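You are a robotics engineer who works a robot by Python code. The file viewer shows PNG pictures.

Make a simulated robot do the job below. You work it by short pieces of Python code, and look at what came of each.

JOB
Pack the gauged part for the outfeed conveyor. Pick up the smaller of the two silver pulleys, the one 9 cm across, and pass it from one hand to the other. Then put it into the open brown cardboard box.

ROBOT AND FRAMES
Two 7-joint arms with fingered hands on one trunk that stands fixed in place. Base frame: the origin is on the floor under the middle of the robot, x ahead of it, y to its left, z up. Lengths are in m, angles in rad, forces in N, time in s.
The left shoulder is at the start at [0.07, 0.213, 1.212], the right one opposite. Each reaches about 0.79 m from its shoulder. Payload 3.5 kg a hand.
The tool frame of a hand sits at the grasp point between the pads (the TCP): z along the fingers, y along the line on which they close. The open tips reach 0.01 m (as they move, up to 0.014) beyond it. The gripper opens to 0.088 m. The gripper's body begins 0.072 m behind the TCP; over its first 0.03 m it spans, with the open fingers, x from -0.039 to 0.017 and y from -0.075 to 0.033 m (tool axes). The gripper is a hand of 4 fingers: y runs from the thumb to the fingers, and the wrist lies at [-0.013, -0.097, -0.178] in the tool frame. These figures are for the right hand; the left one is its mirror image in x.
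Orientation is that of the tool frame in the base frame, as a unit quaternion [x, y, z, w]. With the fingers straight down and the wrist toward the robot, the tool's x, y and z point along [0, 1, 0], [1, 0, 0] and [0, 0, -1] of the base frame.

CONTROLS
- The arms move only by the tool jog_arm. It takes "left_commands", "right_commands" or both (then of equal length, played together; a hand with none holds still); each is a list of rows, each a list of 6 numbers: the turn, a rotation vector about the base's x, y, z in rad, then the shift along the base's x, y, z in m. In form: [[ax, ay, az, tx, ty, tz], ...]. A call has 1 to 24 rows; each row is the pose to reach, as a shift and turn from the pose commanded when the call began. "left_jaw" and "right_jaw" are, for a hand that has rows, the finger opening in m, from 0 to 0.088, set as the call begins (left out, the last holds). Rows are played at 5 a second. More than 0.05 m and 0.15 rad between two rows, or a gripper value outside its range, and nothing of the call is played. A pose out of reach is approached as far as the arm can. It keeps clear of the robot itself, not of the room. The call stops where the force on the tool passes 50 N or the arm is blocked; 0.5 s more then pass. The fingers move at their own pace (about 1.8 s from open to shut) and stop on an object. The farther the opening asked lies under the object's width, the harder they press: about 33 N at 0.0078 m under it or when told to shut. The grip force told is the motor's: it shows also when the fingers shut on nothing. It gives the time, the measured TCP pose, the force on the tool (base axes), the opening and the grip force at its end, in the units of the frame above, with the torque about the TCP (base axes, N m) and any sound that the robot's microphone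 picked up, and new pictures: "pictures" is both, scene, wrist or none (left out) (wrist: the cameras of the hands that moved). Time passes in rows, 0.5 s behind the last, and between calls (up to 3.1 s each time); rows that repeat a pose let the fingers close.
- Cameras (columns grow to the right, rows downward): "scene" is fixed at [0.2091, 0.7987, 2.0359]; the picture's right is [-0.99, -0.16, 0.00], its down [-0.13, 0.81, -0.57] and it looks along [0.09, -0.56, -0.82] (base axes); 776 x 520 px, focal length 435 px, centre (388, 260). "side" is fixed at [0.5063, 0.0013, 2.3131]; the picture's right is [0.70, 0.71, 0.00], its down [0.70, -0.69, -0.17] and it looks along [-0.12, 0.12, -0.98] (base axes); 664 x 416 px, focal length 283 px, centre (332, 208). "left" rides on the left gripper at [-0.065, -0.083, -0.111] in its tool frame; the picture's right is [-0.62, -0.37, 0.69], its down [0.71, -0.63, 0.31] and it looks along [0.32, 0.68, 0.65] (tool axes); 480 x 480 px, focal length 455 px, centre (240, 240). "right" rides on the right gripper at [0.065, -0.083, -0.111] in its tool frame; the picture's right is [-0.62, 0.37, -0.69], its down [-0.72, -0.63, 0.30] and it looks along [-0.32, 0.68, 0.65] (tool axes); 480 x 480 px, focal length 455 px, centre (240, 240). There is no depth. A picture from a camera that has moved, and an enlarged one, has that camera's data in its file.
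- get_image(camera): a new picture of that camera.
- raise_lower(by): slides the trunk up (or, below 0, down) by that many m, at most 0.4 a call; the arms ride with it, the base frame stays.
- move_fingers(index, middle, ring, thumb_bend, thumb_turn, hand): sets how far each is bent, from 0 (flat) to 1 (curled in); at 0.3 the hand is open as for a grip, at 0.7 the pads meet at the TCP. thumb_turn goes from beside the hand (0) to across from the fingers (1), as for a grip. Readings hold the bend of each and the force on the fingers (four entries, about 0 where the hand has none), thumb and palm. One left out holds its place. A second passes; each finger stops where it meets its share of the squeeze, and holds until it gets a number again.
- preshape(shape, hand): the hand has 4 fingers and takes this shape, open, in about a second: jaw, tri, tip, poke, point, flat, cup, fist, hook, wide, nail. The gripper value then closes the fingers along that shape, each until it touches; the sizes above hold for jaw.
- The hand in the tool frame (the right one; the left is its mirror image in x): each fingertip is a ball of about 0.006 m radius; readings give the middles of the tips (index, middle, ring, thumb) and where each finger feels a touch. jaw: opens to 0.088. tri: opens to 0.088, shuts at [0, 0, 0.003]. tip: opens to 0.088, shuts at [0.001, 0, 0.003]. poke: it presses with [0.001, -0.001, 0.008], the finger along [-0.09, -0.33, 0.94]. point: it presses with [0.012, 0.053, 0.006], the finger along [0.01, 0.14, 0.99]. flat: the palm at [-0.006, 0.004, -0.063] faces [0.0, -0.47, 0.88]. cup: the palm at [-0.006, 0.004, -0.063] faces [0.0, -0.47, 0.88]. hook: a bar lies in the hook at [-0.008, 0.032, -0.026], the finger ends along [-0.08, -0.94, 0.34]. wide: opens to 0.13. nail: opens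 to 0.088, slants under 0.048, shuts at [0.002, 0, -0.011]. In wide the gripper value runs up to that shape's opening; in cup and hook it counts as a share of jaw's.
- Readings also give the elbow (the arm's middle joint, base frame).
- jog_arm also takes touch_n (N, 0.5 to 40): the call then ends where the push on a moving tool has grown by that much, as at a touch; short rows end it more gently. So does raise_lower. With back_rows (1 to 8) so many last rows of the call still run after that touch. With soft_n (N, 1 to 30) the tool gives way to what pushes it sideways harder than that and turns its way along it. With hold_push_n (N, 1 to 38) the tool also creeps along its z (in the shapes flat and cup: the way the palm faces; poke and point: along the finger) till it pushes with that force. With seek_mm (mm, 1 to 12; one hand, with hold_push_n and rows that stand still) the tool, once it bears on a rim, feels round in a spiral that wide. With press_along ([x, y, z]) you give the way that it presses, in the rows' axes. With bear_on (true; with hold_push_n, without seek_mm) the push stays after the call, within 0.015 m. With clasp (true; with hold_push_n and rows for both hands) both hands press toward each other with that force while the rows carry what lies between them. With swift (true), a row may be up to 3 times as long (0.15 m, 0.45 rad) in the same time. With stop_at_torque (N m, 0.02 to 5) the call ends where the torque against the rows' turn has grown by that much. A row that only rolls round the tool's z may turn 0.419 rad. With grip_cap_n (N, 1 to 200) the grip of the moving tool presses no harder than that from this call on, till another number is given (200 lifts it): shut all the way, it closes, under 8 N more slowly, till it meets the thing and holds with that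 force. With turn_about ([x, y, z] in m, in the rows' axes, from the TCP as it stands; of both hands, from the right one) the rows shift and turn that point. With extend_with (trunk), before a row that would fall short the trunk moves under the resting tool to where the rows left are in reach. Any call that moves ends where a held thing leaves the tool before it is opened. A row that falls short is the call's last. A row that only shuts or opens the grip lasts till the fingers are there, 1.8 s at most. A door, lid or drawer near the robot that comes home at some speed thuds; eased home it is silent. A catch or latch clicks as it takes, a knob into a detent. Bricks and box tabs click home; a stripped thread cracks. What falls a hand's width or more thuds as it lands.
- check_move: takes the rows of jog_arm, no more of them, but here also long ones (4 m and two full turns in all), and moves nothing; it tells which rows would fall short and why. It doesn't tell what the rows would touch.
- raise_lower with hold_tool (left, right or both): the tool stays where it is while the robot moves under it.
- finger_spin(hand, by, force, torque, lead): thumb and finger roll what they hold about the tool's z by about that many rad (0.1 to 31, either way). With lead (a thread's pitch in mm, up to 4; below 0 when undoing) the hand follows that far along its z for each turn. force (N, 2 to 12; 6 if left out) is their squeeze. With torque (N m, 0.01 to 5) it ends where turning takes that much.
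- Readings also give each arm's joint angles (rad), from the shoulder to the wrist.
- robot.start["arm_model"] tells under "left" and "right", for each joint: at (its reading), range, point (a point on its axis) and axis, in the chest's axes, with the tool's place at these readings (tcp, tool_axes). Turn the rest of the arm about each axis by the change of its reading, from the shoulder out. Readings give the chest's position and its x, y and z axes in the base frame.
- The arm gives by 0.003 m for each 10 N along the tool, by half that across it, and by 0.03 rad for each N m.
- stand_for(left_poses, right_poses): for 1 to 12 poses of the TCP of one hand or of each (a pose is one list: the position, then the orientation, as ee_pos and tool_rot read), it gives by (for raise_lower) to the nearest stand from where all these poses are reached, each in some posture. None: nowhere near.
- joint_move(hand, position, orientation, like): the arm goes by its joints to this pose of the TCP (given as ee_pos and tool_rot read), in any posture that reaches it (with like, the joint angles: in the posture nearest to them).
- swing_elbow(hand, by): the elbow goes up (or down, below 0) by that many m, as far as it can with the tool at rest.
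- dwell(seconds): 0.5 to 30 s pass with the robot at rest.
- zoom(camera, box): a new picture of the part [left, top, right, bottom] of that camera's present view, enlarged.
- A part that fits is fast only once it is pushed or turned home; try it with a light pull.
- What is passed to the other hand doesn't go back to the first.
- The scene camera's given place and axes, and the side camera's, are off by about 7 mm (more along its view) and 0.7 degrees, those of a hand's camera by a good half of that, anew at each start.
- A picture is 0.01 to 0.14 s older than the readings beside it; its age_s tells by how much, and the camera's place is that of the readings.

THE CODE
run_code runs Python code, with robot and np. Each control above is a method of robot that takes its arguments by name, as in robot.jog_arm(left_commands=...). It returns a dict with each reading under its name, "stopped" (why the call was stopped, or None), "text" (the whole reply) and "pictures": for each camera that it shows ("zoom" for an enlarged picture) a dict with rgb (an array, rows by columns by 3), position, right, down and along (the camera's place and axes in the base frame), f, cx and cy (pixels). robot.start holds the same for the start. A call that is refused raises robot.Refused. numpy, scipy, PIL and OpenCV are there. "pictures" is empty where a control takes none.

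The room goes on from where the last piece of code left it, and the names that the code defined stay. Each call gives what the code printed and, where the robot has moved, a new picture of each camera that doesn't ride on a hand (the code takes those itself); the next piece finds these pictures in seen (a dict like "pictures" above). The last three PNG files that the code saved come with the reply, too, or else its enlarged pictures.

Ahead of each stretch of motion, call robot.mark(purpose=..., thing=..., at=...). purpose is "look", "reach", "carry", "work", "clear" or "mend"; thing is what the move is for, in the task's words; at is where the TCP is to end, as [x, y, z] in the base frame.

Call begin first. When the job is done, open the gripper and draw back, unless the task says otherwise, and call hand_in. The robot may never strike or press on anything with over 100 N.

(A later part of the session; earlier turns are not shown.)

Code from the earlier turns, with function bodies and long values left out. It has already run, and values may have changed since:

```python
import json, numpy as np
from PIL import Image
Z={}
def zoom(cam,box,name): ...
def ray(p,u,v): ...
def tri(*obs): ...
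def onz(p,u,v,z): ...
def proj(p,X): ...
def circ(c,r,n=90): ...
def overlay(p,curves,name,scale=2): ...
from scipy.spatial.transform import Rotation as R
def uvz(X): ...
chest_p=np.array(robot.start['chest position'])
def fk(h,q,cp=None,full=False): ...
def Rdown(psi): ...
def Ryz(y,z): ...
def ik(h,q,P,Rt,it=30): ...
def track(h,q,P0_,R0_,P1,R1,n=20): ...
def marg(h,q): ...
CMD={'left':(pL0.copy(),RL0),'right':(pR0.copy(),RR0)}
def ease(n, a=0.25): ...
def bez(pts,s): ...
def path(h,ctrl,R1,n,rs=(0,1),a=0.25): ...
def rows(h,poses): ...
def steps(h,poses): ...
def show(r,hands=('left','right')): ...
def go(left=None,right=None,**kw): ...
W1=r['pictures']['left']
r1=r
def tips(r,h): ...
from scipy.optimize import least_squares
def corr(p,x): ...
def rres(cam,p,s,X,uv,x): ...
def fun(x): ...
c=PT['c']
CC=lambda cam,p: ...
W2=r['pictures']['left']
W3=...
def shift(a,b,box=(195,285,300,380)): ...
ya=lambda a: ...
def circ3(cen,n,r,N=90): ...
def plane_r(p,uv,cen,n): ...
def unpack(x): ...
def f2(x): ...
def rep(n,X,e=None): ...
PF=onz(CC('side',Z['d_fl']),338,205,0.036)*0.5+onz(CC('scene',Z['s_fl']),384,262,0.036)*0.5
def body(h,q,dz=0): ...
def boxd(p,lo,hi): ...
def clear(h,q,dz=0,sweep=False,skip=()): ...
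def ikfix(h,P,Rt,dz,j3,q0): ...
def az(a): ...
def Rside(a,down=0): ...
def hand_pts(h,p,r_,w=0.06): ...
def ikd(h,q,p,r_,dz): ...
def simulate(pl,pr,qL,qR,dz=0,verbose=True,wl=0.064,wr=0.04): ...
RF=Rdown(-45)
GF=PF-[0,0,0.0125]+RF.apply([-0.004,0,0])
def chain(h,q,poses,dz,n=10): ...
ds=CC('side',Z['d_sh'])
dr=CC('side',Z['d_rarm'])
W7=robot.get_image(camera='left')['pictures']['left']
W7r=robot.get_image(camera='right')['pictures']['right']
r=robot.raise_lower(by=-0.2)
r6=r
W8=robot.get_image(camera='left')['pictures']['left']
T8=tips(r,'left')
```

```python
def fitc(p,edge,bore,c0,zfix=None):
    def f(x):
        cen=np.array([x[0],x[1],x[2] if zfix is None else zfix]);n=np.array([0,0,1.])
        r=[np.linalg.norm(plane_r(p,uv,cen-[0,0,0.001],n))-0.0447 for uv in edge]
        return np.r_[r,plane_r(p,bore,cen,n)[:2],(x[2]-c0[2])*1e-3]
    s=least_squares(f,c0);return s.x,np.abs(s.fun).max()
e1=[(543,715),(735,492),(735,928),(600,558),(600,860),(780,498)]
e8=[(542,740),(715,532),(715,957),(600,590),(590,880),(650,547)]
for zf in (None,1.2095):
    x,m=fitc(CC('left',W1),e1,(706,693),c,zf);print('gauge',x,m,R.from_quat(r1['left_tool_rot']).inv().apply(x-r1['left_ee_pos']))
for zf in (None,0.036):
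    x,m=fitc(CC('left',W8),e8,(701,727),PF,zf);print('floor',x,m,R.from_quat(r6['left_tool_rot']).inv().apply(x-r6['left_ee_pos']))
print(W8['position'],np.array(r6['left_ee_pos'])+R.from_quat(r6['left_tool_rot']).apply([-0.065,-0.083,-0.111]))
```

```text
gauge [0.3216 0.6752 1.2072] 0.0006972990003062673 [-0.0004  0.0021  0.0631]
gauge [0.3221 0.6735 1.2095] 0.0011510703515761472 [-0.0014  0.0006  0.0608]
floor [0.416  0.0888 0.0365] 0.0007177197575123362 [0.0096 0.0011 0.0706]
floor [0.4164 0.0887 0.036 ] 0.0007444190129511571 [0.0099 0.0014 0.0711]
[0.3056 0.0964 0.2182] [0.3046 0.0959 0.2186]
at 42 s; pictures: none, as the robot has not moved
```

```python
GF=CMD['left'][0]+RF.apply([0.0056,0.0,0.0818])
pl=path('left',[[GF[0],GF[1],0.07],GF],RF,7,a=0.4)
robot.mark(purpose='mend',thing='the smaller silver pulley, fallen to the floor',at=[float(x) for x in GF])
r=go(left=pl,pictures='wrist');show(r,('left',));B1=r['pictures']['left']
if not r['stopped'] and max(r['left_finger forces'])<1 and np.linalg.norm(r['left_force'])<3:
    r=go(left=[CMD['left']]*4,left_jaw=0.0,pictures='wrist');show(r,('left',));B2=r['pictures']['left']
    Image.fromarray(np.hstack([B1['rgb'],B2['rgb']])).resize((1440,720),Image.BICUBIC).save('w2.png')
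    print(shift(W2,B1),shift(W3,B2))
```

```text
t 44.4 stopped None
  left_ee_pos [0.4142, 0.086, 0.0253]
  left_tool_rot [0.923, 0.384, -0.003, 0.001]
  left_force [0.0, -0.4, 0.5]
  left_wrist_torque [-0.03, 0.0, 0.03]
  left_width 0.1151
  left_grip_force 0.1
  left_shape wide
  left_bend [0.21, 0.21, 0.19, 0.0, 1.0]
  left_finger forces [0.0, 0.1, 0.0, 0.1, 0.0, 0.1]
  left_fingertips [[-0.0055, 0.0618, -0.0064], [0.01, 0.0643, -0.005], [0.0234, 0.0633, -0.008], [0.0003, -0.0638, -0.0058]]
  left_joint angles [1.237, -0.131, -0.134, 1.272, -0.51, 0.543, -0.742]
  left_elbow [0.3373, 0.1765, 0.4925]
  left joints allow a turn about the tool's z of [1.047, -2.094]
  trunk travel left (down, up) [-0.174, 0.666]
  chest position [0.0021, -0.0001, 0.6135]
t 50.5 stopped None
  left_ee_pos [0.4142, 0.0861, 0.0252]
  left_tool_rot [0.923, 0.384, -0.003, 0.001]
  left_force [0.9, 0.6, 0.1]
  left_mean force [-0.01, -0.05, 0.02]
  left_wrist_torque [0.01, -0.01, -0.01]
  left_width 0.0147
  left_grip_force 0.0
  left_shape wide
  left_bend [0.41, 0.73, 0.63, 0.73, 1.0]
  left_finger forces [0.0, 0.0, 0.1, 0.0, 0.0, 0.0]
  left_fingertips [[-0.0049, 0.0353, 0.006], [0.0076, -0.001, 0.0016], [0.0238, 0.0131, 0.0012], [-0.0027, 0.0105, -0.0032]]
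  left_joint angles [1.237, -0.131, -0.134, 1.272, -0.51, 0.543, -0.742]
  left_elbow [0.3373, 0.1765, 0.4925]
  left joints allow a turn about the tool's z of [1.047, -2.094]
  trunk travel left (down, up) [-0.174, 0.666]
  chest position [0.0021, -0.0, 0.6135]
(array([-21.55,  -6.65]), 0.06) (array([ -0.45, -25.35]), 0.19)
at 51 s; pictures: scene, side, w2.png
```

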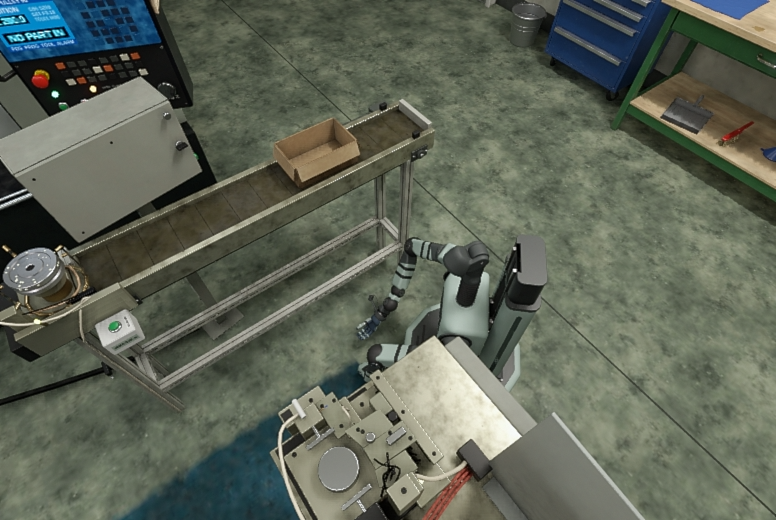

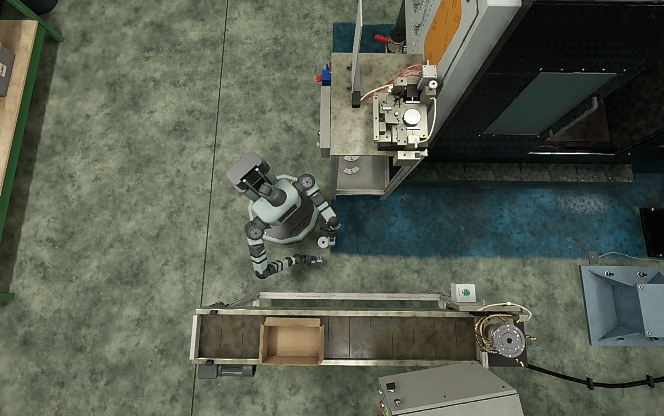

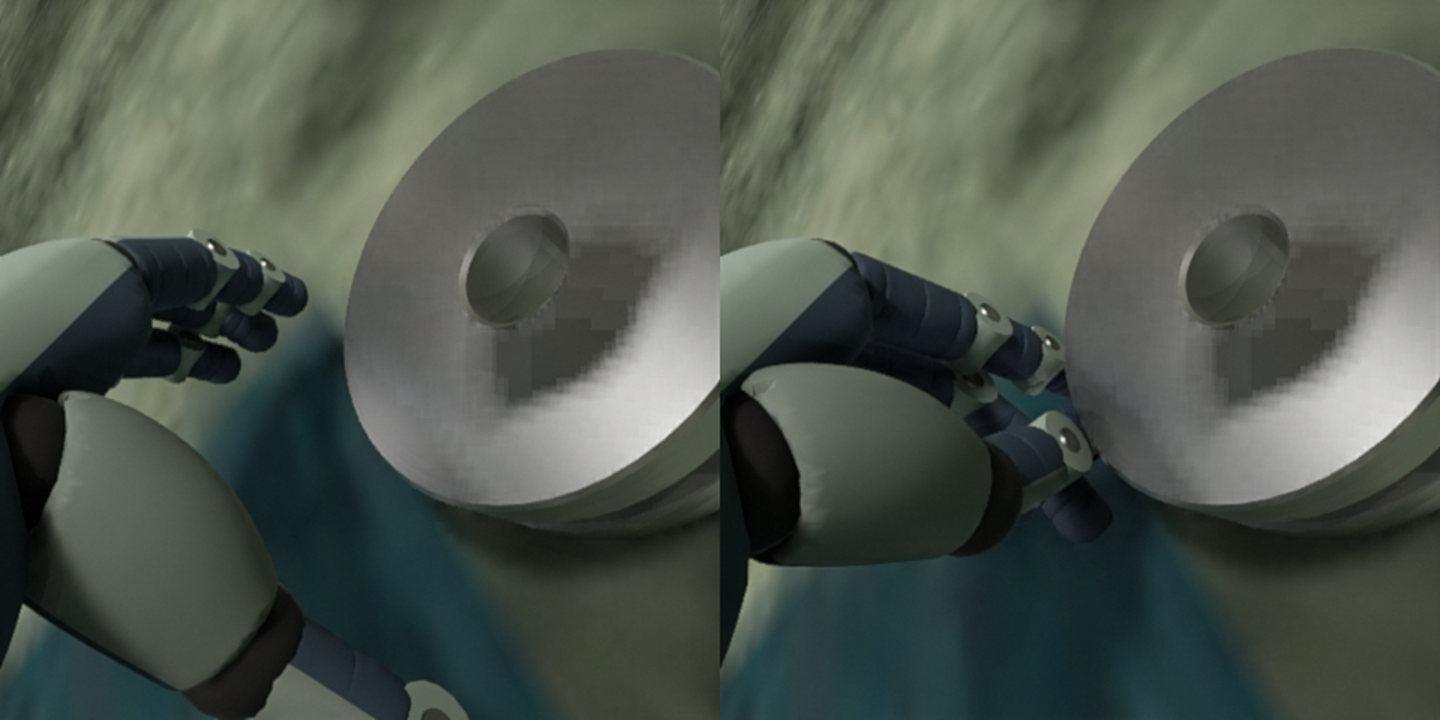

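```python
r7=r;print(r['text'])
B3=robot.get_image(camera='left')['pictures']['left']
pb=CC('left',B3)
e9=[(u*4/3,v*4/3) for u,v in [(345,350),(380,208),(480,98),(620,48),(390,462),(490,505),(620,480)]]
for zf in (None,0.036):
    x,m=fitc(pb,e9,(515*4/3,266*4/3),np.array([0.38,0.04,0.036]),zf);print('floor',x,m,R.from_quat(r7['left_tool_rot']).inv().apply(x-r7['left_ee_pos']),np.hypot(x[0],x[1]))
PF2=x
overlay(pb,[([t],(255,0,0)) for t in tips(r7,'left')]+[(circ(PF2-[0,0,0.001],0.0447),(255,0,0)),(circ(PF2,0.0115),(255,0,0)),(circ(PF2-[0,0,0.035],0.0447),(0,255,0))],'ovw8',2)
p=zoom('side',[295,215,345,265],'d_lc3');overlay(CC('side',p),[(circ(PF2,0.045),(255,0,0)),(circ(PF,0.045),(0,0,255))],'d_lc3',2)
```

```text
t: 50.5
left_ee_pos: [0.4142, 0.0861, 0.0252]
left_tool_rot: [0.923, 0.384, -0.003, 0.001]
left_force: [0.9, 0.6, 0.1]
left_mean force: [-0.01, -0.05, 0.02]
left_wrist_torque: [0.01, -0.01, -0.01]
left_width: 0.0147
left_grip_force: 0.0
left_shape: wide
left_bend: [0.41, 0.73, 0.63, 0.73, 1.0]
left_finger forces: [0.0, 0.0, 0.1, 0.0, 0.0, 0.0]
left_fingertips: [[-0.0049, 0.0353, 0.006], [0.0076, -0.001, 0.0016], [0.0238, 0.0131, 0.0012], [-0.0027, 0.0105, -0.0032]]
left_joint angles: [1.237, -0.131, -0.134, 1.272, -0.51, 0.543, -0.742]
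left_elbow: [0.3373, 0.1765, 0.4925]
right_ee_pos: [0.4799, -0.059, 0.1572]
right_tool_rot: [0.655, -0.27, 0.272, -0.652]
right_force: [-0.5, 0.2, -0.4]
right_mean force: [0.0, 0.1, -0.09]
right_wrist_torque: [-0.01, -0.02, 0.01]
right_width: 0.0683
right_grip_force: 0.0
right_shape: jaw
right_bend: [0.39, 0.39, 0.39, 0.39, 0.99]
right_finger forces: [0.0, 0.0, 0.0, 0.1, 0.1, 0.0]
right_fingertips: [[0.005, 0.0396, 0.004], [-0.0091, 0.0401, 0.0028], [-0.0232, 0.0407, -0.0004], [0.0006, -0.0393, 0.0031]]
right_joint angles: [0.955, 0.653, 1.068, 1.587, -0.332, 0.323, 1.187]
right_elbow: [0.2685, -0.3714, 0.4565]
left joints allow a turn about the tool's z of: [1.047, -2.094]
trunk travel left (down, up): [-0.174, 0.666]
chest position: [0.0021, -0.0, 0.6135]
chest axes: [[1.0, 0.0, -0.003], [0.0, 1.0, 0.0006], [0.003, -0.0006, 1.0]]
floor [0.3799 0.0455 0.0369] 0.0008637597079174594 [-0.0531  0.0043 -0.0114] 0.38261027715528345
floor [0.3808 0.045  0.036 ] 0.0011382457080407957 [-0.0528  0.0053 -0.0105] 0.383444046159642
d_lc3 (416, 664, 3) {'position': array([0.5063, 0.0013, 2.3131]), 'right': array([0.6991, 0.715 , 0.    ]), 'down': array([ 0.7042, -0.6886, -0.1729]), 'along': array([-0.1236,  0.1209, -0.9849]), 'f': 2357.7, 'cx': 431.8, 'cy': -58.2, 'age_s': 0.027}
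at 52 s; pictures: ovw8.png, d_lc3.png
```

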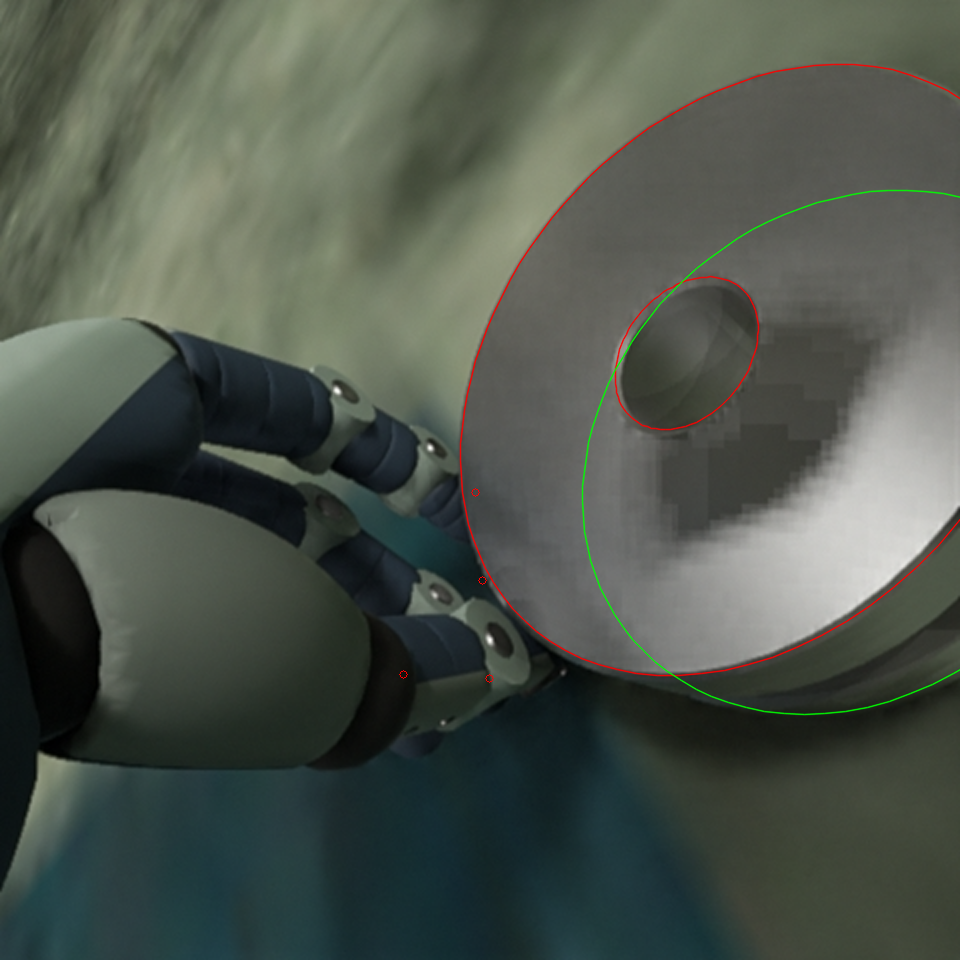

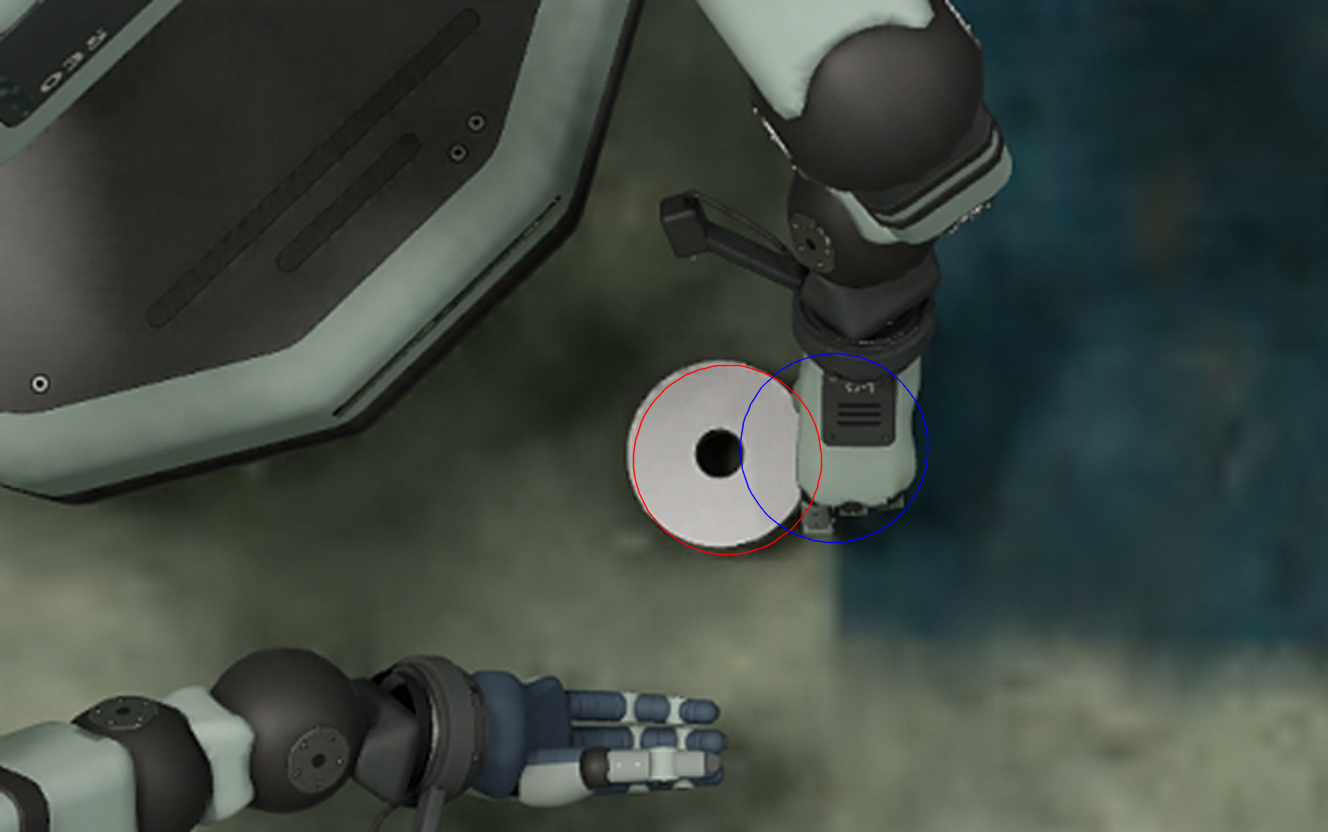

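```python
qL=np.array(r7['left_joint angles']);qR=np.array(r7['right_joint angles'])
pcur=np.array(r7['left_ee_pos'])
DZ=r7['chest position'][2]-chest_p[2]
for psi in (-80,-88):
    RF2=Rdown(psi)
    GF2=np.array([0.3803,0.0453,0.0365])+RF2.apply([-0.004,-0.001,0.0115])+(CMD['left'][0]-pcur)
    p0=CMD['left'][0]
    pl=path('left',[p0+[0.002,0.002,0.075],GF2+[0,0,0.085],GF2],RF2,16,rs=(0.12,0.62),a=0.2)
    print(psi,GF2,steps('left',pl))
    for p_,r_ in pl:
        T=r_.apply([[0,-0.063,-0.006],[-0.005,0.062,-0.005],[0.023,0.062,-0.007]])+p_
        cam=r_.apply([-0.07,-0.09,-0.12])+p_
        print(p_.round(3),'tip rad',np.linalg.norm(T[:,:2]-PF2[:2],axis=1).round(3),'cam r',round(np.hypot(*cam[:2]),3))
    simulate(pl,None,qL,qR,DZ,verbose=5)
    print(robot.check_move(left_commands=rows('left',pl))['text'])
```

```text
-80 [0.3756 0.046  0.0265] (np.float64(0.010660020931907536), 0.0903524328289147)
[0.414 0.087 0.03 ] tip rad [0.087 0.073 0.094] cam r 0.317
[0.414 0.087 0.036] tip rad [0.087 0.073 0.094] cam r 0.317
[0.413 0.086 0.046] tip rad [0.087 0.072 0.093] cam r 0.317
[0.412 0.085 0.056] tip rad [0.089 0.067 0.088] cam r 0.321
[0.41  0.082 0.066] tip rad [0.09  0.062 0.083] cam r 0.324
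[0.406 0.079 0.076] tip rad [0.089 0.056 0.076] cam r 0.326
[0.401 0.073 0.083] tip rad [0.086 0.051 0.069] cam r 0.327
[0.394 0.066 0.087] tip rad [0.081 0.049 0.063] cam r 0.327
[0.388 0.059 0.083] tip rad [0.076 0.05  0.06 ] cam r 0.326
[0.383 0.054 0.075] tip rad [0.071 0.054 0.06 ] cam r 0.325
[0.38  0.05  0.066] tip rad [0.068 0.057 0.061] cam r 0.321
[0.378 0.048 0.056] tip rad [0.067 0.059 0.062] cam r 0.318
[0.376 0.047 0.045] tip rad [0.066 0.06  0.062] cam r 0.317
[0.376 0.046 0.036] tip rad [0.065 0.061 0.063] cam r 0.316
[0.376 0.046 0.029] tip rad [0.065 0.061 0.063] cam r 0.316
[0.376 0.046 0.026] tip rad [0.065 0.061 0.063] cam r 0.316
0 L [ 1.25 -0.13 -0.14  1.3  -0.51  0.55 -0.75] 0.0 [0.34 0.18 0.5 ] ('base', (0.021, 'cam')) | R [ 0.96  0.65  1.07  1.59 -0.33  0.32  1.19] 0 [ 0.27 -0.37  0.46] ('conv', (0.07, 'elbow')) gap 0.081
5 L [ 1.39 -0.19 -0.25  1.43 -0.73  0.44 -0.98] 0.0 [0.35 0.16 0.53] ('base', (0.031, 'cam')) | R [ 0.96  0.65  1.07  1.59 -0.33  0.32  1.19] 0 [ 0.27 -0.37  0.46] ('conv', (0.07, 'elbow')) gap 0.058
10 L [ 1.34 -0.25 -0.3   1.33 -0.82  0.28 -1.17] 0.0 [0.34 0.15 0.52] ('base', (0.026, 'cam')) | R [ 0.96  0.65  1.07  1.59 -0.33  0.32  1.19] 0 [ 0.27 -0.37  0.46] ('conv', (0.07, 'elbow')) gap 0.045
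15 L [ 1.19 -0.22 -0.29  1.14 -0.76  0.24 -1.13] 0.0 [0.33 0.16 0.48] ('base', (0.021, 'cam')) | R [ 0.96  0.65  1.07  1.59 -0.33  0.32  1.19] 0 [ 0.27 -0.37  0.46] ('conv', (0.07, 'elbow')) gap 0.063
every row is in reach
left fingertips at the last pose, as now bent (base frame): [[0.376, 0.016, 0.02], [0.385, 0.046, 0.021], [0.399, 0.048, 0.024], [0.375, 0.047, 0.022]]
-88 [0.3757 0.0466 0.0265] (np.float64(0.010638304482719707), 0.11100441747552374)
[0.414 0.087 0.03 ] tip rad [0.087 0.073 0.094] cam r 0.317
[0.414 0.087 0.036] tip rad [0.087 0.073 0.094] cam r 0.317
[0.413 0.086 0.046] tip rad [0.087 0.072 0.093] cam r 0.317
[0.412 0.085 0.056] tip rad [0.09  0.066 0.087] cam r 0.322
[0.41  0.082 0.066] tip rad [0.091 0.06  0.081] cam r 0.327
[0.406 0.079 0.076] tip rad [0.091 0.053 0.074] cam r 0.332
[0.401 0.074 0.083] tip rad [0.088 0.048 0.066] cam r 0.335
[0.394 0.066 0.087] tip rad [0.083 0.046 0.06 ] cam r 0.337
[0.388 0.059 0.083] tip rad [0.077 0.049 0.058] cam r 0.34
[0.383 0.054 0.075] tip rad [0.072 0.053 0.059] cam r 0.341
[0.38  0.051 0.066] tip rad [0.069 0.057 0.06 ] cam r 0.336
[0.378 0.049 0.056] tip rad [0.067 0.059 0.062] cam r 0.334
[0.376 0.047 0.045] tip rad [0.066 0.06  0.062] cam r 0.332
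[0.376 0.047 0.036] tip rad [0.065 0.061 0.063] cam r 0.331
[0.376 0.047 0.029] tip rad [0.065 0.061 0.063] cam r 0.331
[0.376 0.047 0.026] tip rad [0.065 0.061 0.063] cam r 0.331
0 L [ 1.25 -0.13 -0.14  1.3  -0.51  0.55 -0.75] 0.0 [0.34 0.18 0.5 ] ('base', (0.021, 'cam')) | R [ 0.96  0.65  1.07  1.59 -0.33  0.32  1.19] 0 [ 0.27 -0.37  0.46] ('conv', (0.07, 'elbow')) gap 0.081
5 L [ 1.38 -0.2  -0.28  1.4  -0.77  0.4  -1.01] 0.0 [0.35 0.16 0.53] ('base', (0.037, 'cam')) | R [ 0.96  0.65  1.07  1.59 -0.33  0.32  1.19] 0 [ 0.27 -0.37  0.46] ('conv', (0.07, 'elbow')) gap 0.059
10 L [ 1.32 -0.26 -0.34  1.26 -0.87  0.18 -1.23] 0.0 [0.34 0.15 0.51] ('base', (0.042, 'cam')) | R [ 0.96  0.65  1.07  1.59 -0.33  0.32  1.19] 0 [ 0.27 -0.37  0.46] ('conv', (0.07, 'elbow')) gap 0.046
15 L [ 1.17 -0.22 -0.33  1.06 -0.82  0.14 -1.19] 0.0 [0.33 0.16 0.48] ('base', (0.037, 'cam')) | R [ 0.96  0.65  1.07  1.59 -0.33  0.32  1.19] 0 [ 0.27 -0.37  0.46] ('conv', (0.07, 'elbow')) gap 0.063
every row is in reach
left fingertips at the last pose, as now bent (base frame): [[0.372, 0.017, 0.02], [0.385, 0.046, 0.021], [0.399, 0.045, 0.024], [0.375, 0.047, 0.022]]
at 52 s; pictures: scene, side
```

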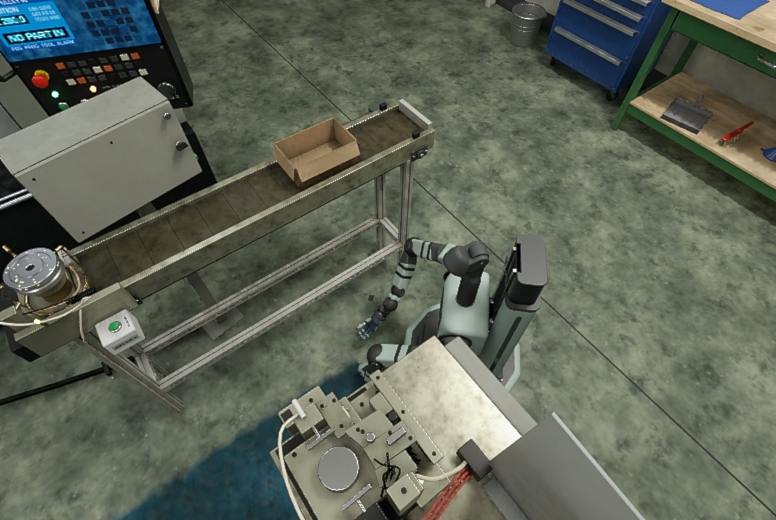

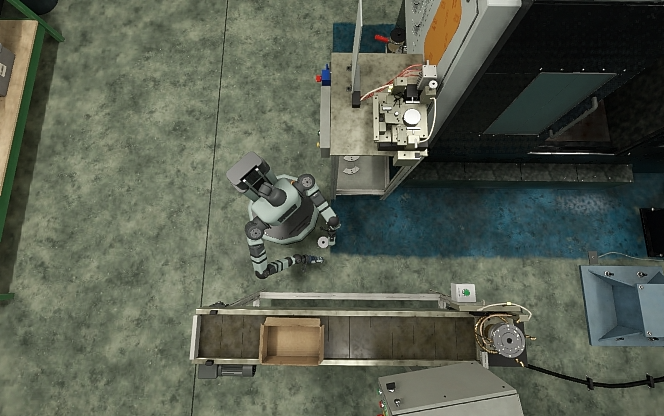

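```python
RF2=Rdown(-85)
GF2=np.array([0.3803,0.0453,0.0365])+RF2.apply([-0.004,-0.001,0.0115])+(CMD['left'][0]-pcur)
p0=CMD['left'][0]
pl=path('left',[p0+[0.002,0.002,0.07],GF2+[0,0,0.08],GF2],RF2,16,rs=(0.12,0.62),a=0.2)
robot.mark(purpose='mend',thing='the smaller silver pulley, fallen to the floor',at=[float(x) for x in GF2])
r=go(left=pl,left_jaw=0.113,pictures='wrist');show(r,('left',));C1=r['pictures']['left'];r8=r
overlay(CC('left',C1),[([t],(255,0,0)) for t in tips(r,'left')]+[(circ(PF2-[0,0,0.001],0.0447),(255,0,0)),(circ(PF2,0.0115),(255,0,0)),(circ(PF2-[0,0,0.035],0.0447),(0,255,0))],'ovw8',2)
Image.fromarray(W2['rgb']).resize((960,960),Image.BICUBIC).save('w2.png')
print(R.from_quat(r['left_tool_rot']).inv().apply(PF2-r['left_ee_pos']))
```

```text
t 55.3 stopped None
  left_ee_pos [0.3763, 0.0461, 0.024]
  left_tool_rot [0.999, 0.044, -0.002, 0.0]
  left_force [0.1, -0.6, 0.2]
  left_wrist_torque [-0.01, -0.02, 0.01]
  left_width 0.1069
  left_grip_force 0.0
  left_shape wide
  left_bend [0.19, 0.22, 0.2, 0.0, 1.0]
  left_finger forces [0.0, 0.0, 0.0, 0.0, 0.0, 0.1]
  left_fingertips [[-0.0047, 0.0613, -0.0042], [0.0097, 0.0631, -0.004], [0.0233, 0.0626, -0.0077], [0.0002, -0.0629, -0.006]]
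  left_joint angles [1.192, -0.178, -0.223, 1.105, -0.752, 0.134, -1.236]
  left_elbow [0.3313, 0.1684, 0.4751]
  left joints allow a turn about the tool's z of [1.222, -0.349]
  trunk travel left (down, up) [-0.174, 0.666]
  chest position [0.0025, 0.0006, 0.6113]
[ 0.0043  0.0015 -0.012 ]
at 55 s; pictures: scene, side, ovw8.png, w2.png
```

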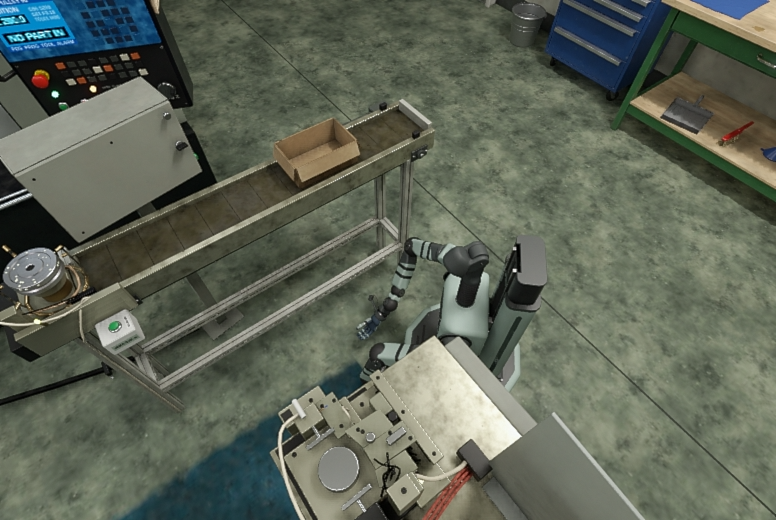

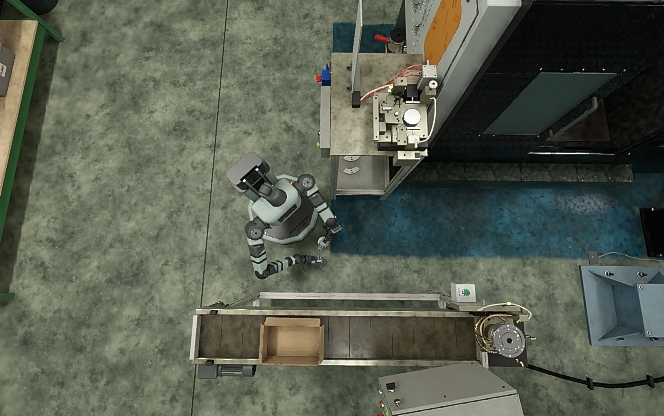

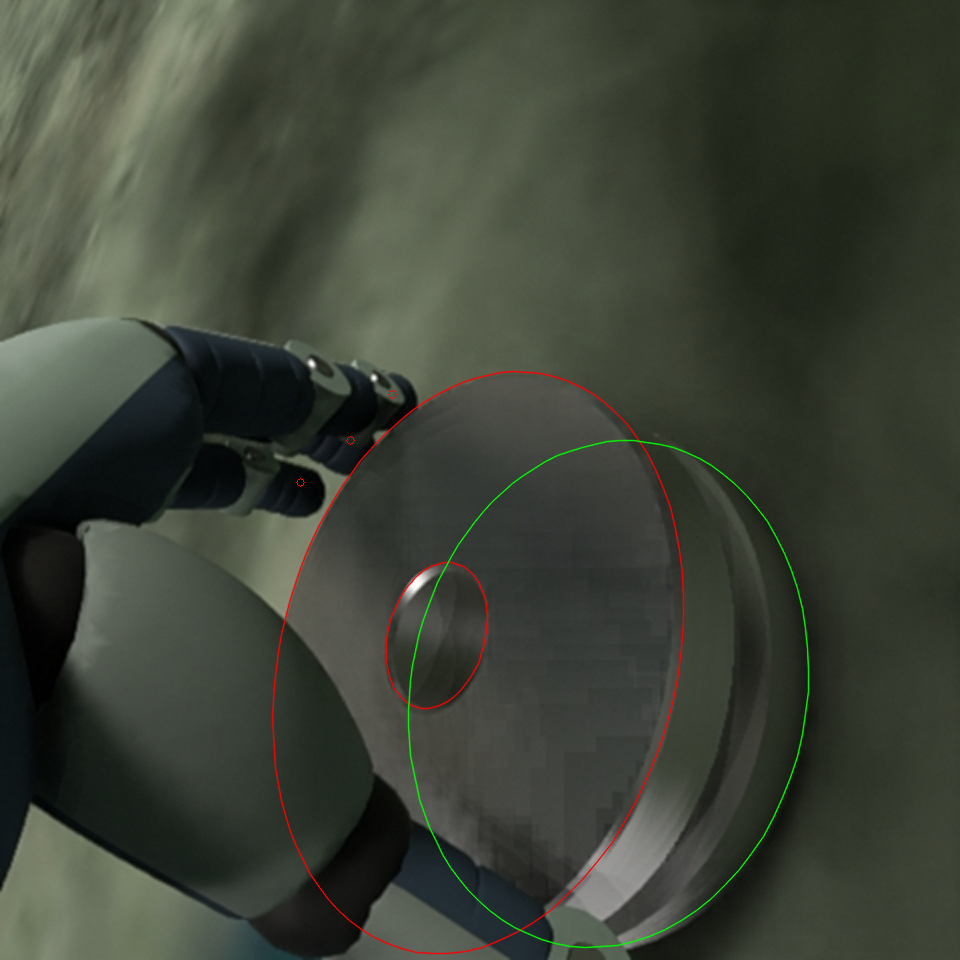

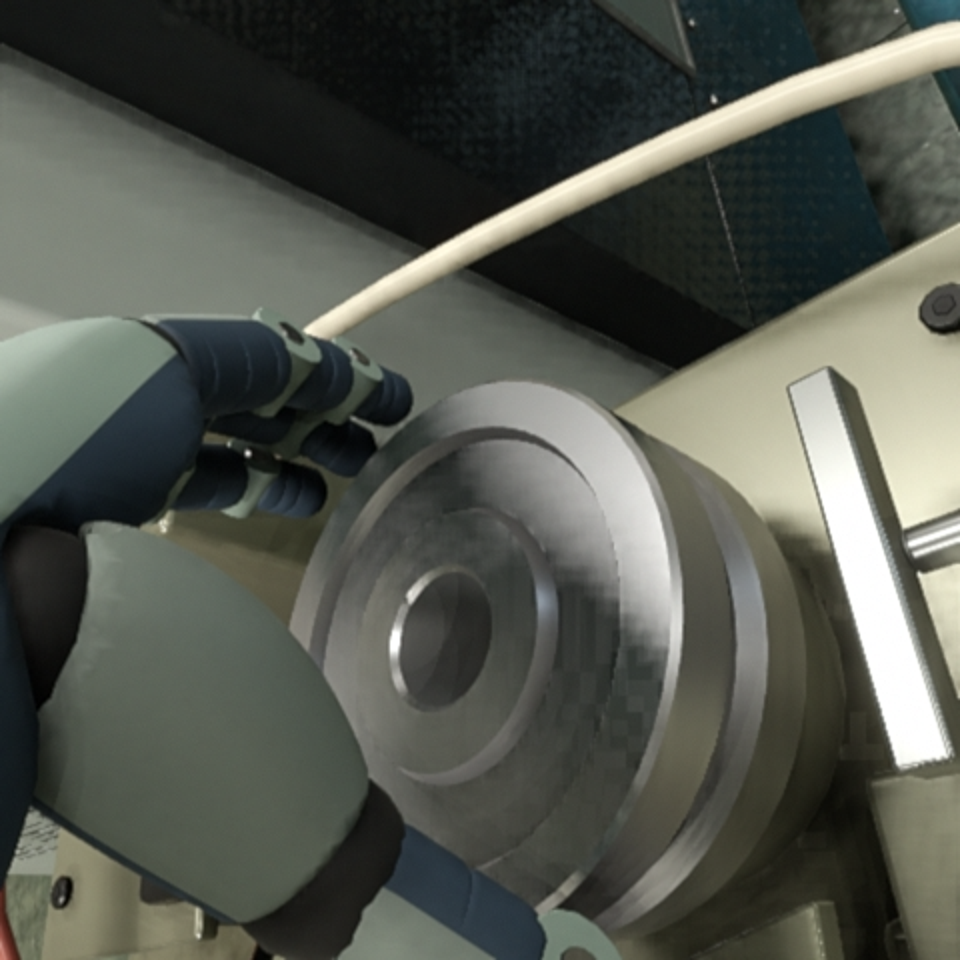

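```python
r=go(left=[CMD['left']]*3,left_jaw=0.0,pictures='wrist');show(r,('left',));C2=r['pictures']['left']
if r['left_width']>0.075 and r['left_grip_force']>5:
    pl=[(GF2+[0,0,dz],RF2) for dz in (0.002,0.005,0.009,0.014,0.019,0.023)]
    r=go(left=pl,pictures='wrist');show(r,('left',));C3=r['pictures']['left'];r9=r
    Image.fromarray(np.hstack([C2['rgb'],C3['rgb']])).resize((1440,720),Image.BICUBIC).save('w2.png')
```

```text
t 58.9 stopped None
  left_ee_pos [0.3768, 0.0463, 0.0247]
  left_tool_rot [0.999, 0.044, -0.002, 0.0]
  left_force [-2.3, 1.2, 5.5]
  left_mean force [-0.05, -1.44, 2.06]
  left_wrist_torque [-0.01, 0.02, 0.01]
  left_width 0.0911
  left_grip_force 33.1
  left_shape wide
  left_bend [0.31, 0.32, 0.35, 0.38, 0.98]
  left_finger forces [13.1, 4.9, 0.6, 0.0, 19.8, 0.0]
  left_fingertips [[-0.0048, 0.0499, 0.0011], [0.0086, 0.0483, 0.0026], [0.0223, 0.0448, 0.0002], [0.0006, -0.051, -0.001]]
  left_touch [[-0.0047, 0.0427, -0.011], [0.0088, 0.0441, 0.003], [0.0205, 0.0388, 0.0], [0.0001, -0.046, -0.0104]]
  left_joint angles [1.196, -0.178, -0.225, 1.11, -0.754, 0.136, -1.237]
  left_elbow [0.3303, 0.165, 0.48]
  left joints allow a turn about the tool's z of [1.222, -0.349]
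  trunk travel left (down, up) [-0.174, 0.666]
  chest position [0.0023, 0.0006, 0.6113]
t 60.6 stopped None
  left_ee_pos [0.3751, 0.0463, 0.0471]
  left_tool_rot [0.999, 0.044, -0.002, 0.0]
  left_force [0.9, -0.2, -4.8]
  left_wrist_torque [0.02, 0.01, -0.02]
  left_width 0.0832
  left_grip_force 32.8
  left_shape wide
  left_bend [0.31, 0.31, 0.35, 0.38, 0.97]
  left_finger forces [22.1, 12.4, 5.4, 0.0, 37.7, 0.0]
  left_fingertips [[-0.0057, 0.0498, 0.0017], [0.0102, 0.0496, 0.0032], [0.0243, 0.0442, -0.0004], [-0.0006, -0.0499, 0.0009]]
  left_touch [[-0.0067, 0.0453, -0.0084], [0.0095, 0.0453, 0.0041], [0.0222, 0.0427, -0.0002], [-0.0006, -0.0441, -0.0085]]
  left_joint angles [1.283, -0.202, -0.229, 1.239, -0.775, 0.173, -1.257]
  left_elbow [0.3417, 0.1571, 0.5055]
  left joints allow a turn about the tool's z of [1.745, -0.349]
  trunk travel left (down, up) [-0.174, 0.666]
  chest position [0.0028, 0.0006, 0.6113]
at 61 s; pictures: scene, side, w2.png
```

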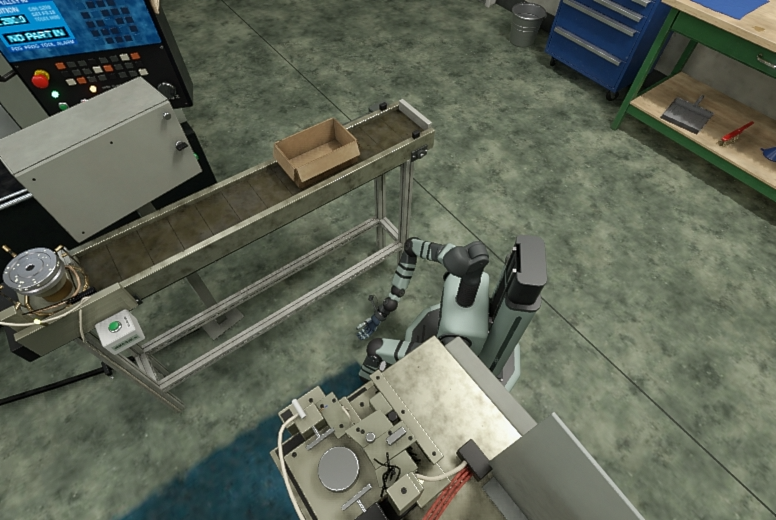

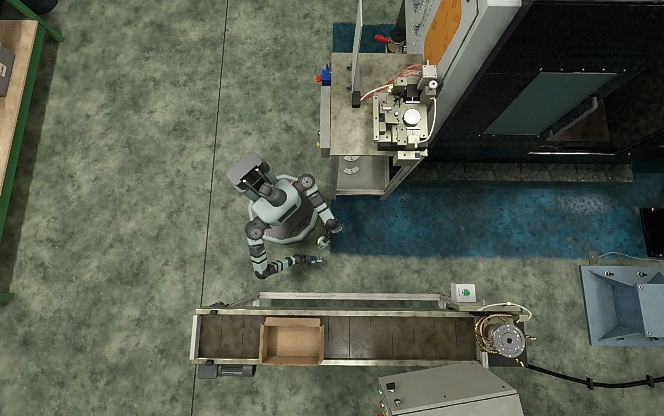

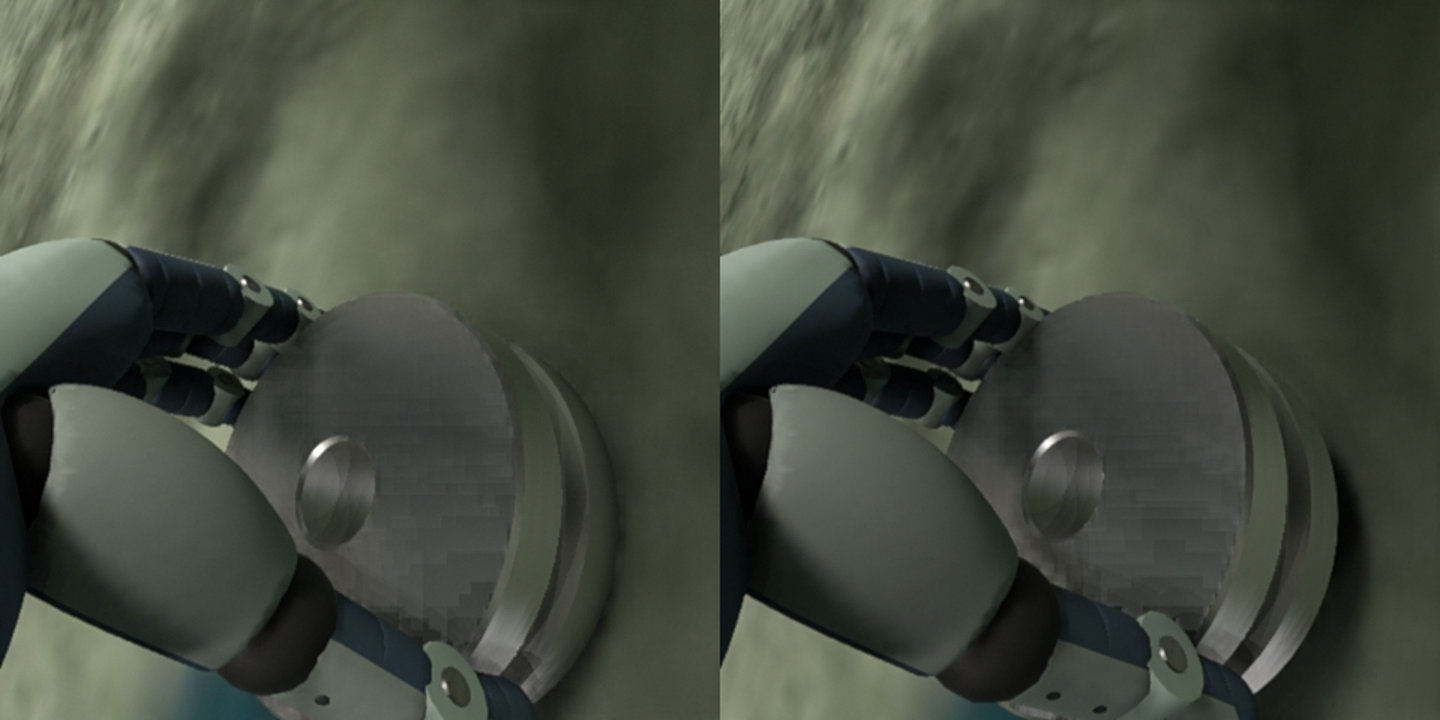

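```python
qL=np.array(r9['left_joint angles']);qR=np.array(r9['right_joint angles'])
pRm=np.array(r9['right_ee_pos']);RRm=R.from_quat(r9['right_tool_rot'])
Hc=pRm+RRm.apply([-0.004,0,0.098])
HL=Hc-RF.apply([0.003,0.001,0.009])+(CMD['left'][0]-np.array(r9['left_ee_pos']))
p0=CMD['left'][0]
pl=path('left',[p0+[0.04,0.03,0.06],HL+[-0.02,0.08,0.0],HL],RF,14,rs=(0.2,0.9),a=0.3)
print(Hc,HL,steps('left',pl))
simulate(pl,None,qL,qR,DZ,verbose=2,wl=0.05)
print([round(float(np.linalg.norm(p_-pRm)),3) for p_,_ in pl])
ck=robot.check_move(left_commands=rows('left',pl))['text'];print(ck)
assert 'every row is in reach' in ck
robot.mark(purpose='carry',thing='the smaller silver pulley, to pass it to the right hand',at=[float(x) for x in HL])
r=go(left=pl,pictures='wrist');show(r);r10=r;D1=r['pictures']['left']
D2=robot.get_image(camera='right')['pictures']['right']
Image.fromarray(np.hstack([D1['rgb'],D2['rgb']])).resize((1440,720),Image.BICUBIC).save('w2.png')
```

```text
[0.5463 0.013  0.1577] [0.544  0.0117 0.1691] (np.float64(0.022267673811516828), 0.09279694942914525)
0 L [ 1.29 -0.2  -0.23  1.24 -0.78  0.17 -1.26] 0.0 [0.34 0.16 0.51] ('base', (0.034, 'cam')) | R [ 0.96  0.66  1.07  1.6  -0.33  0.33  1.19] 0 [ 0.27 -0.37  0.46] ('conv', (0.069, 'elbow')) gap 0.059
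2 L [ 1.36 -0.19 -0.24  1.27 -0.81  0.13 -1.25] 0.0 [0.35 0.17 0.52] ('base', (0.053, 'cam')) | R [ 0.96  0.66  1.07  1.6  -0.33  0.33  1.19] 0 [ 0.27 -0.37  0.46] ('conv', (0.069, 'elbow')) gap 0.051
4 L [ 1.45 -0.16 -0.23  1.33 -0.8   0.14 -1.17] 0.0 [0.36 0.17 0.55] ('bench', (0.072, 'upper')) | R [ 0.96  0.66  1.07  1.6  -0.33  0.33  1.19] 0 [ 0.27 -0.37  0.46] ('conv', (0.069, 'elbow')) gap 0.054
6 L [ 1.54 -0.14 -0.18  1.37 -0.72  0.18 -1.01] 0.0 [0.36 0.18 0.58] ('bench', (0.07, 'upper')) | R [ 0.96  0.66  1.07  1.6  -0.33  0.33  1.19] 0 [ 0.27 -0.37  0.46] ('conv', (0.069, 'elbow')) gap 0.052
8 L [ 1.61 -0.15 -0.11  1.37 -0.59  0.21 -0.82] 0.0 [0.36 0.17 0.6 ] ('bench', (0.07, 'upper')) | R [ 0.96  0.66  1.07  1.6  -0.33  0.33  1.19] 0 [ 0.27 -0.37  0.46] ('conv', (0.069, 'elbow')) gap 0.073
10 L [ 1.65 -0.18 -0.02  1.33 -0.4   0.21 -0.61] 0.0 [0.36 0.16 0.61] ('bench', (0.074, 'upper')) | R [ 0.96  0.66  1.07  1.6  -0.33  0.33  1.19] 0 [ 0.27 -0.37  0.46] ('conv', (0.069, 'elbow')) gap 0.082
12 L [ 1.64 -0.21  0.03  1.27 -0.32  0.18 -0.54] 0.0 [0.36 0.15 0.61] ('bench', (0.076, 'upper')) | R [ 0.96  0.66  1.07  1.6  -0.33  0.33  1.19] 0 [ 0.27 -0.37  0.46] ('conv', (0.069, 'elbow')) gap 0.078
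13 L [ 1.64 -0.22  0.04  1.26 -0.31  0.17 -0.54] 0.0 [0.36 0.15 0.6 ] ('bench', (0.077, 'upper')) | R [ 0.96  0.66  1.07  1.6  -0.33  0.33  1.19] 0 [ 0.27 -0.37  0.46] ('conv', (0.069, 'elbow')) gap 0.076
[0.181, 0.175, 0.167, 0.158, 0.148, 0.141, 0.134, 0.129, 0.124, 0.119, 0.112, 0.104, 0.099, 0.096]
every row is in reach
left fingertips at the last pose, as now bent (base frame): [[0.576, -0.028, 0.165], [0.586, -0.016, 0.164], [0.593, -0.004, 0.167], [0.508, 0.046, 0.166]]
t 64.0 stopped None
  left_ee_pos [0.5446, 0.0113, 0.1672]
  left_tool_rot [0.923, 0.384, 0.001, 0.001]
  left_force [-0.8, -0.7, -5.2]
  left_wrist_torque [-0.01, 0.01, 0.01]
  left_width 0.0832
  left_grip_force 32.5
  left_shape wide
  left_bend [0.31, 0.31, 0.35, 0.38, 0.98]
  left_finger forces [21.9, 12.9, 7.3, 0.0, 38.5, 0.0]
  left_fingertips [[-0.0051, 0.0508, 0.0022], [0.0094, 0.0488, 0.0037], [0.0232, 0.0445, -0.0006], [0.0008, -0.0498, 0.001]]
  left_touch [[-0.0055, 0.0448, -0.0081], [0.0092, 0.0456, 0.004], [0.0219, 0.0425, -0.0007], [0.0005, -0.0439, -0.0079]]
  left_joint angles [1.651, -0.218, 0.047, 1.274, -0.307, 0.185, -0.541]
  left_elbow [0.3591, 0.1462, 0.6076]
  right_ee_pos [0.4798, -0.0593, 0.1583]
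  right_tool_rot [0.655, -0.27, 0.271, -0.652]
  right_force [0.0, -1.6, -0.3]
  right_wrist_torque [0.02, 0.01, 0.02]
  right_width 0.0683
  right_grip_force 0.0
  right_shape jaw
  right_bend [0.39, 0.39, 0.39, 0.39, 0.99]
  right_finger forces [0.1, 0.0, 0.0, 0.0, 0.1, 0.0]
  right_fingertips [[0.005, 0.0396, 0.004], [-0.0091, 0.0401, 0.0028], [-0.0232, 0.0407, -0.0004], [0.0006, -0.0393, 0.0031]]
  right_joint angles [0.963, 0.658, 1.063, 1.599, -0.33, 0.33, 1.189]
  right_elbow [0.2677, -0.3736, 0.4601]
  left joints allow a turn about the tool's z of [0.873, -1.396]
  trunk travel left (down, up) [-0.174, 0.666]
  chest position [0.003, 0.0005, 0.6112]
at 64 s; pictures: scene, side, w2.png
```

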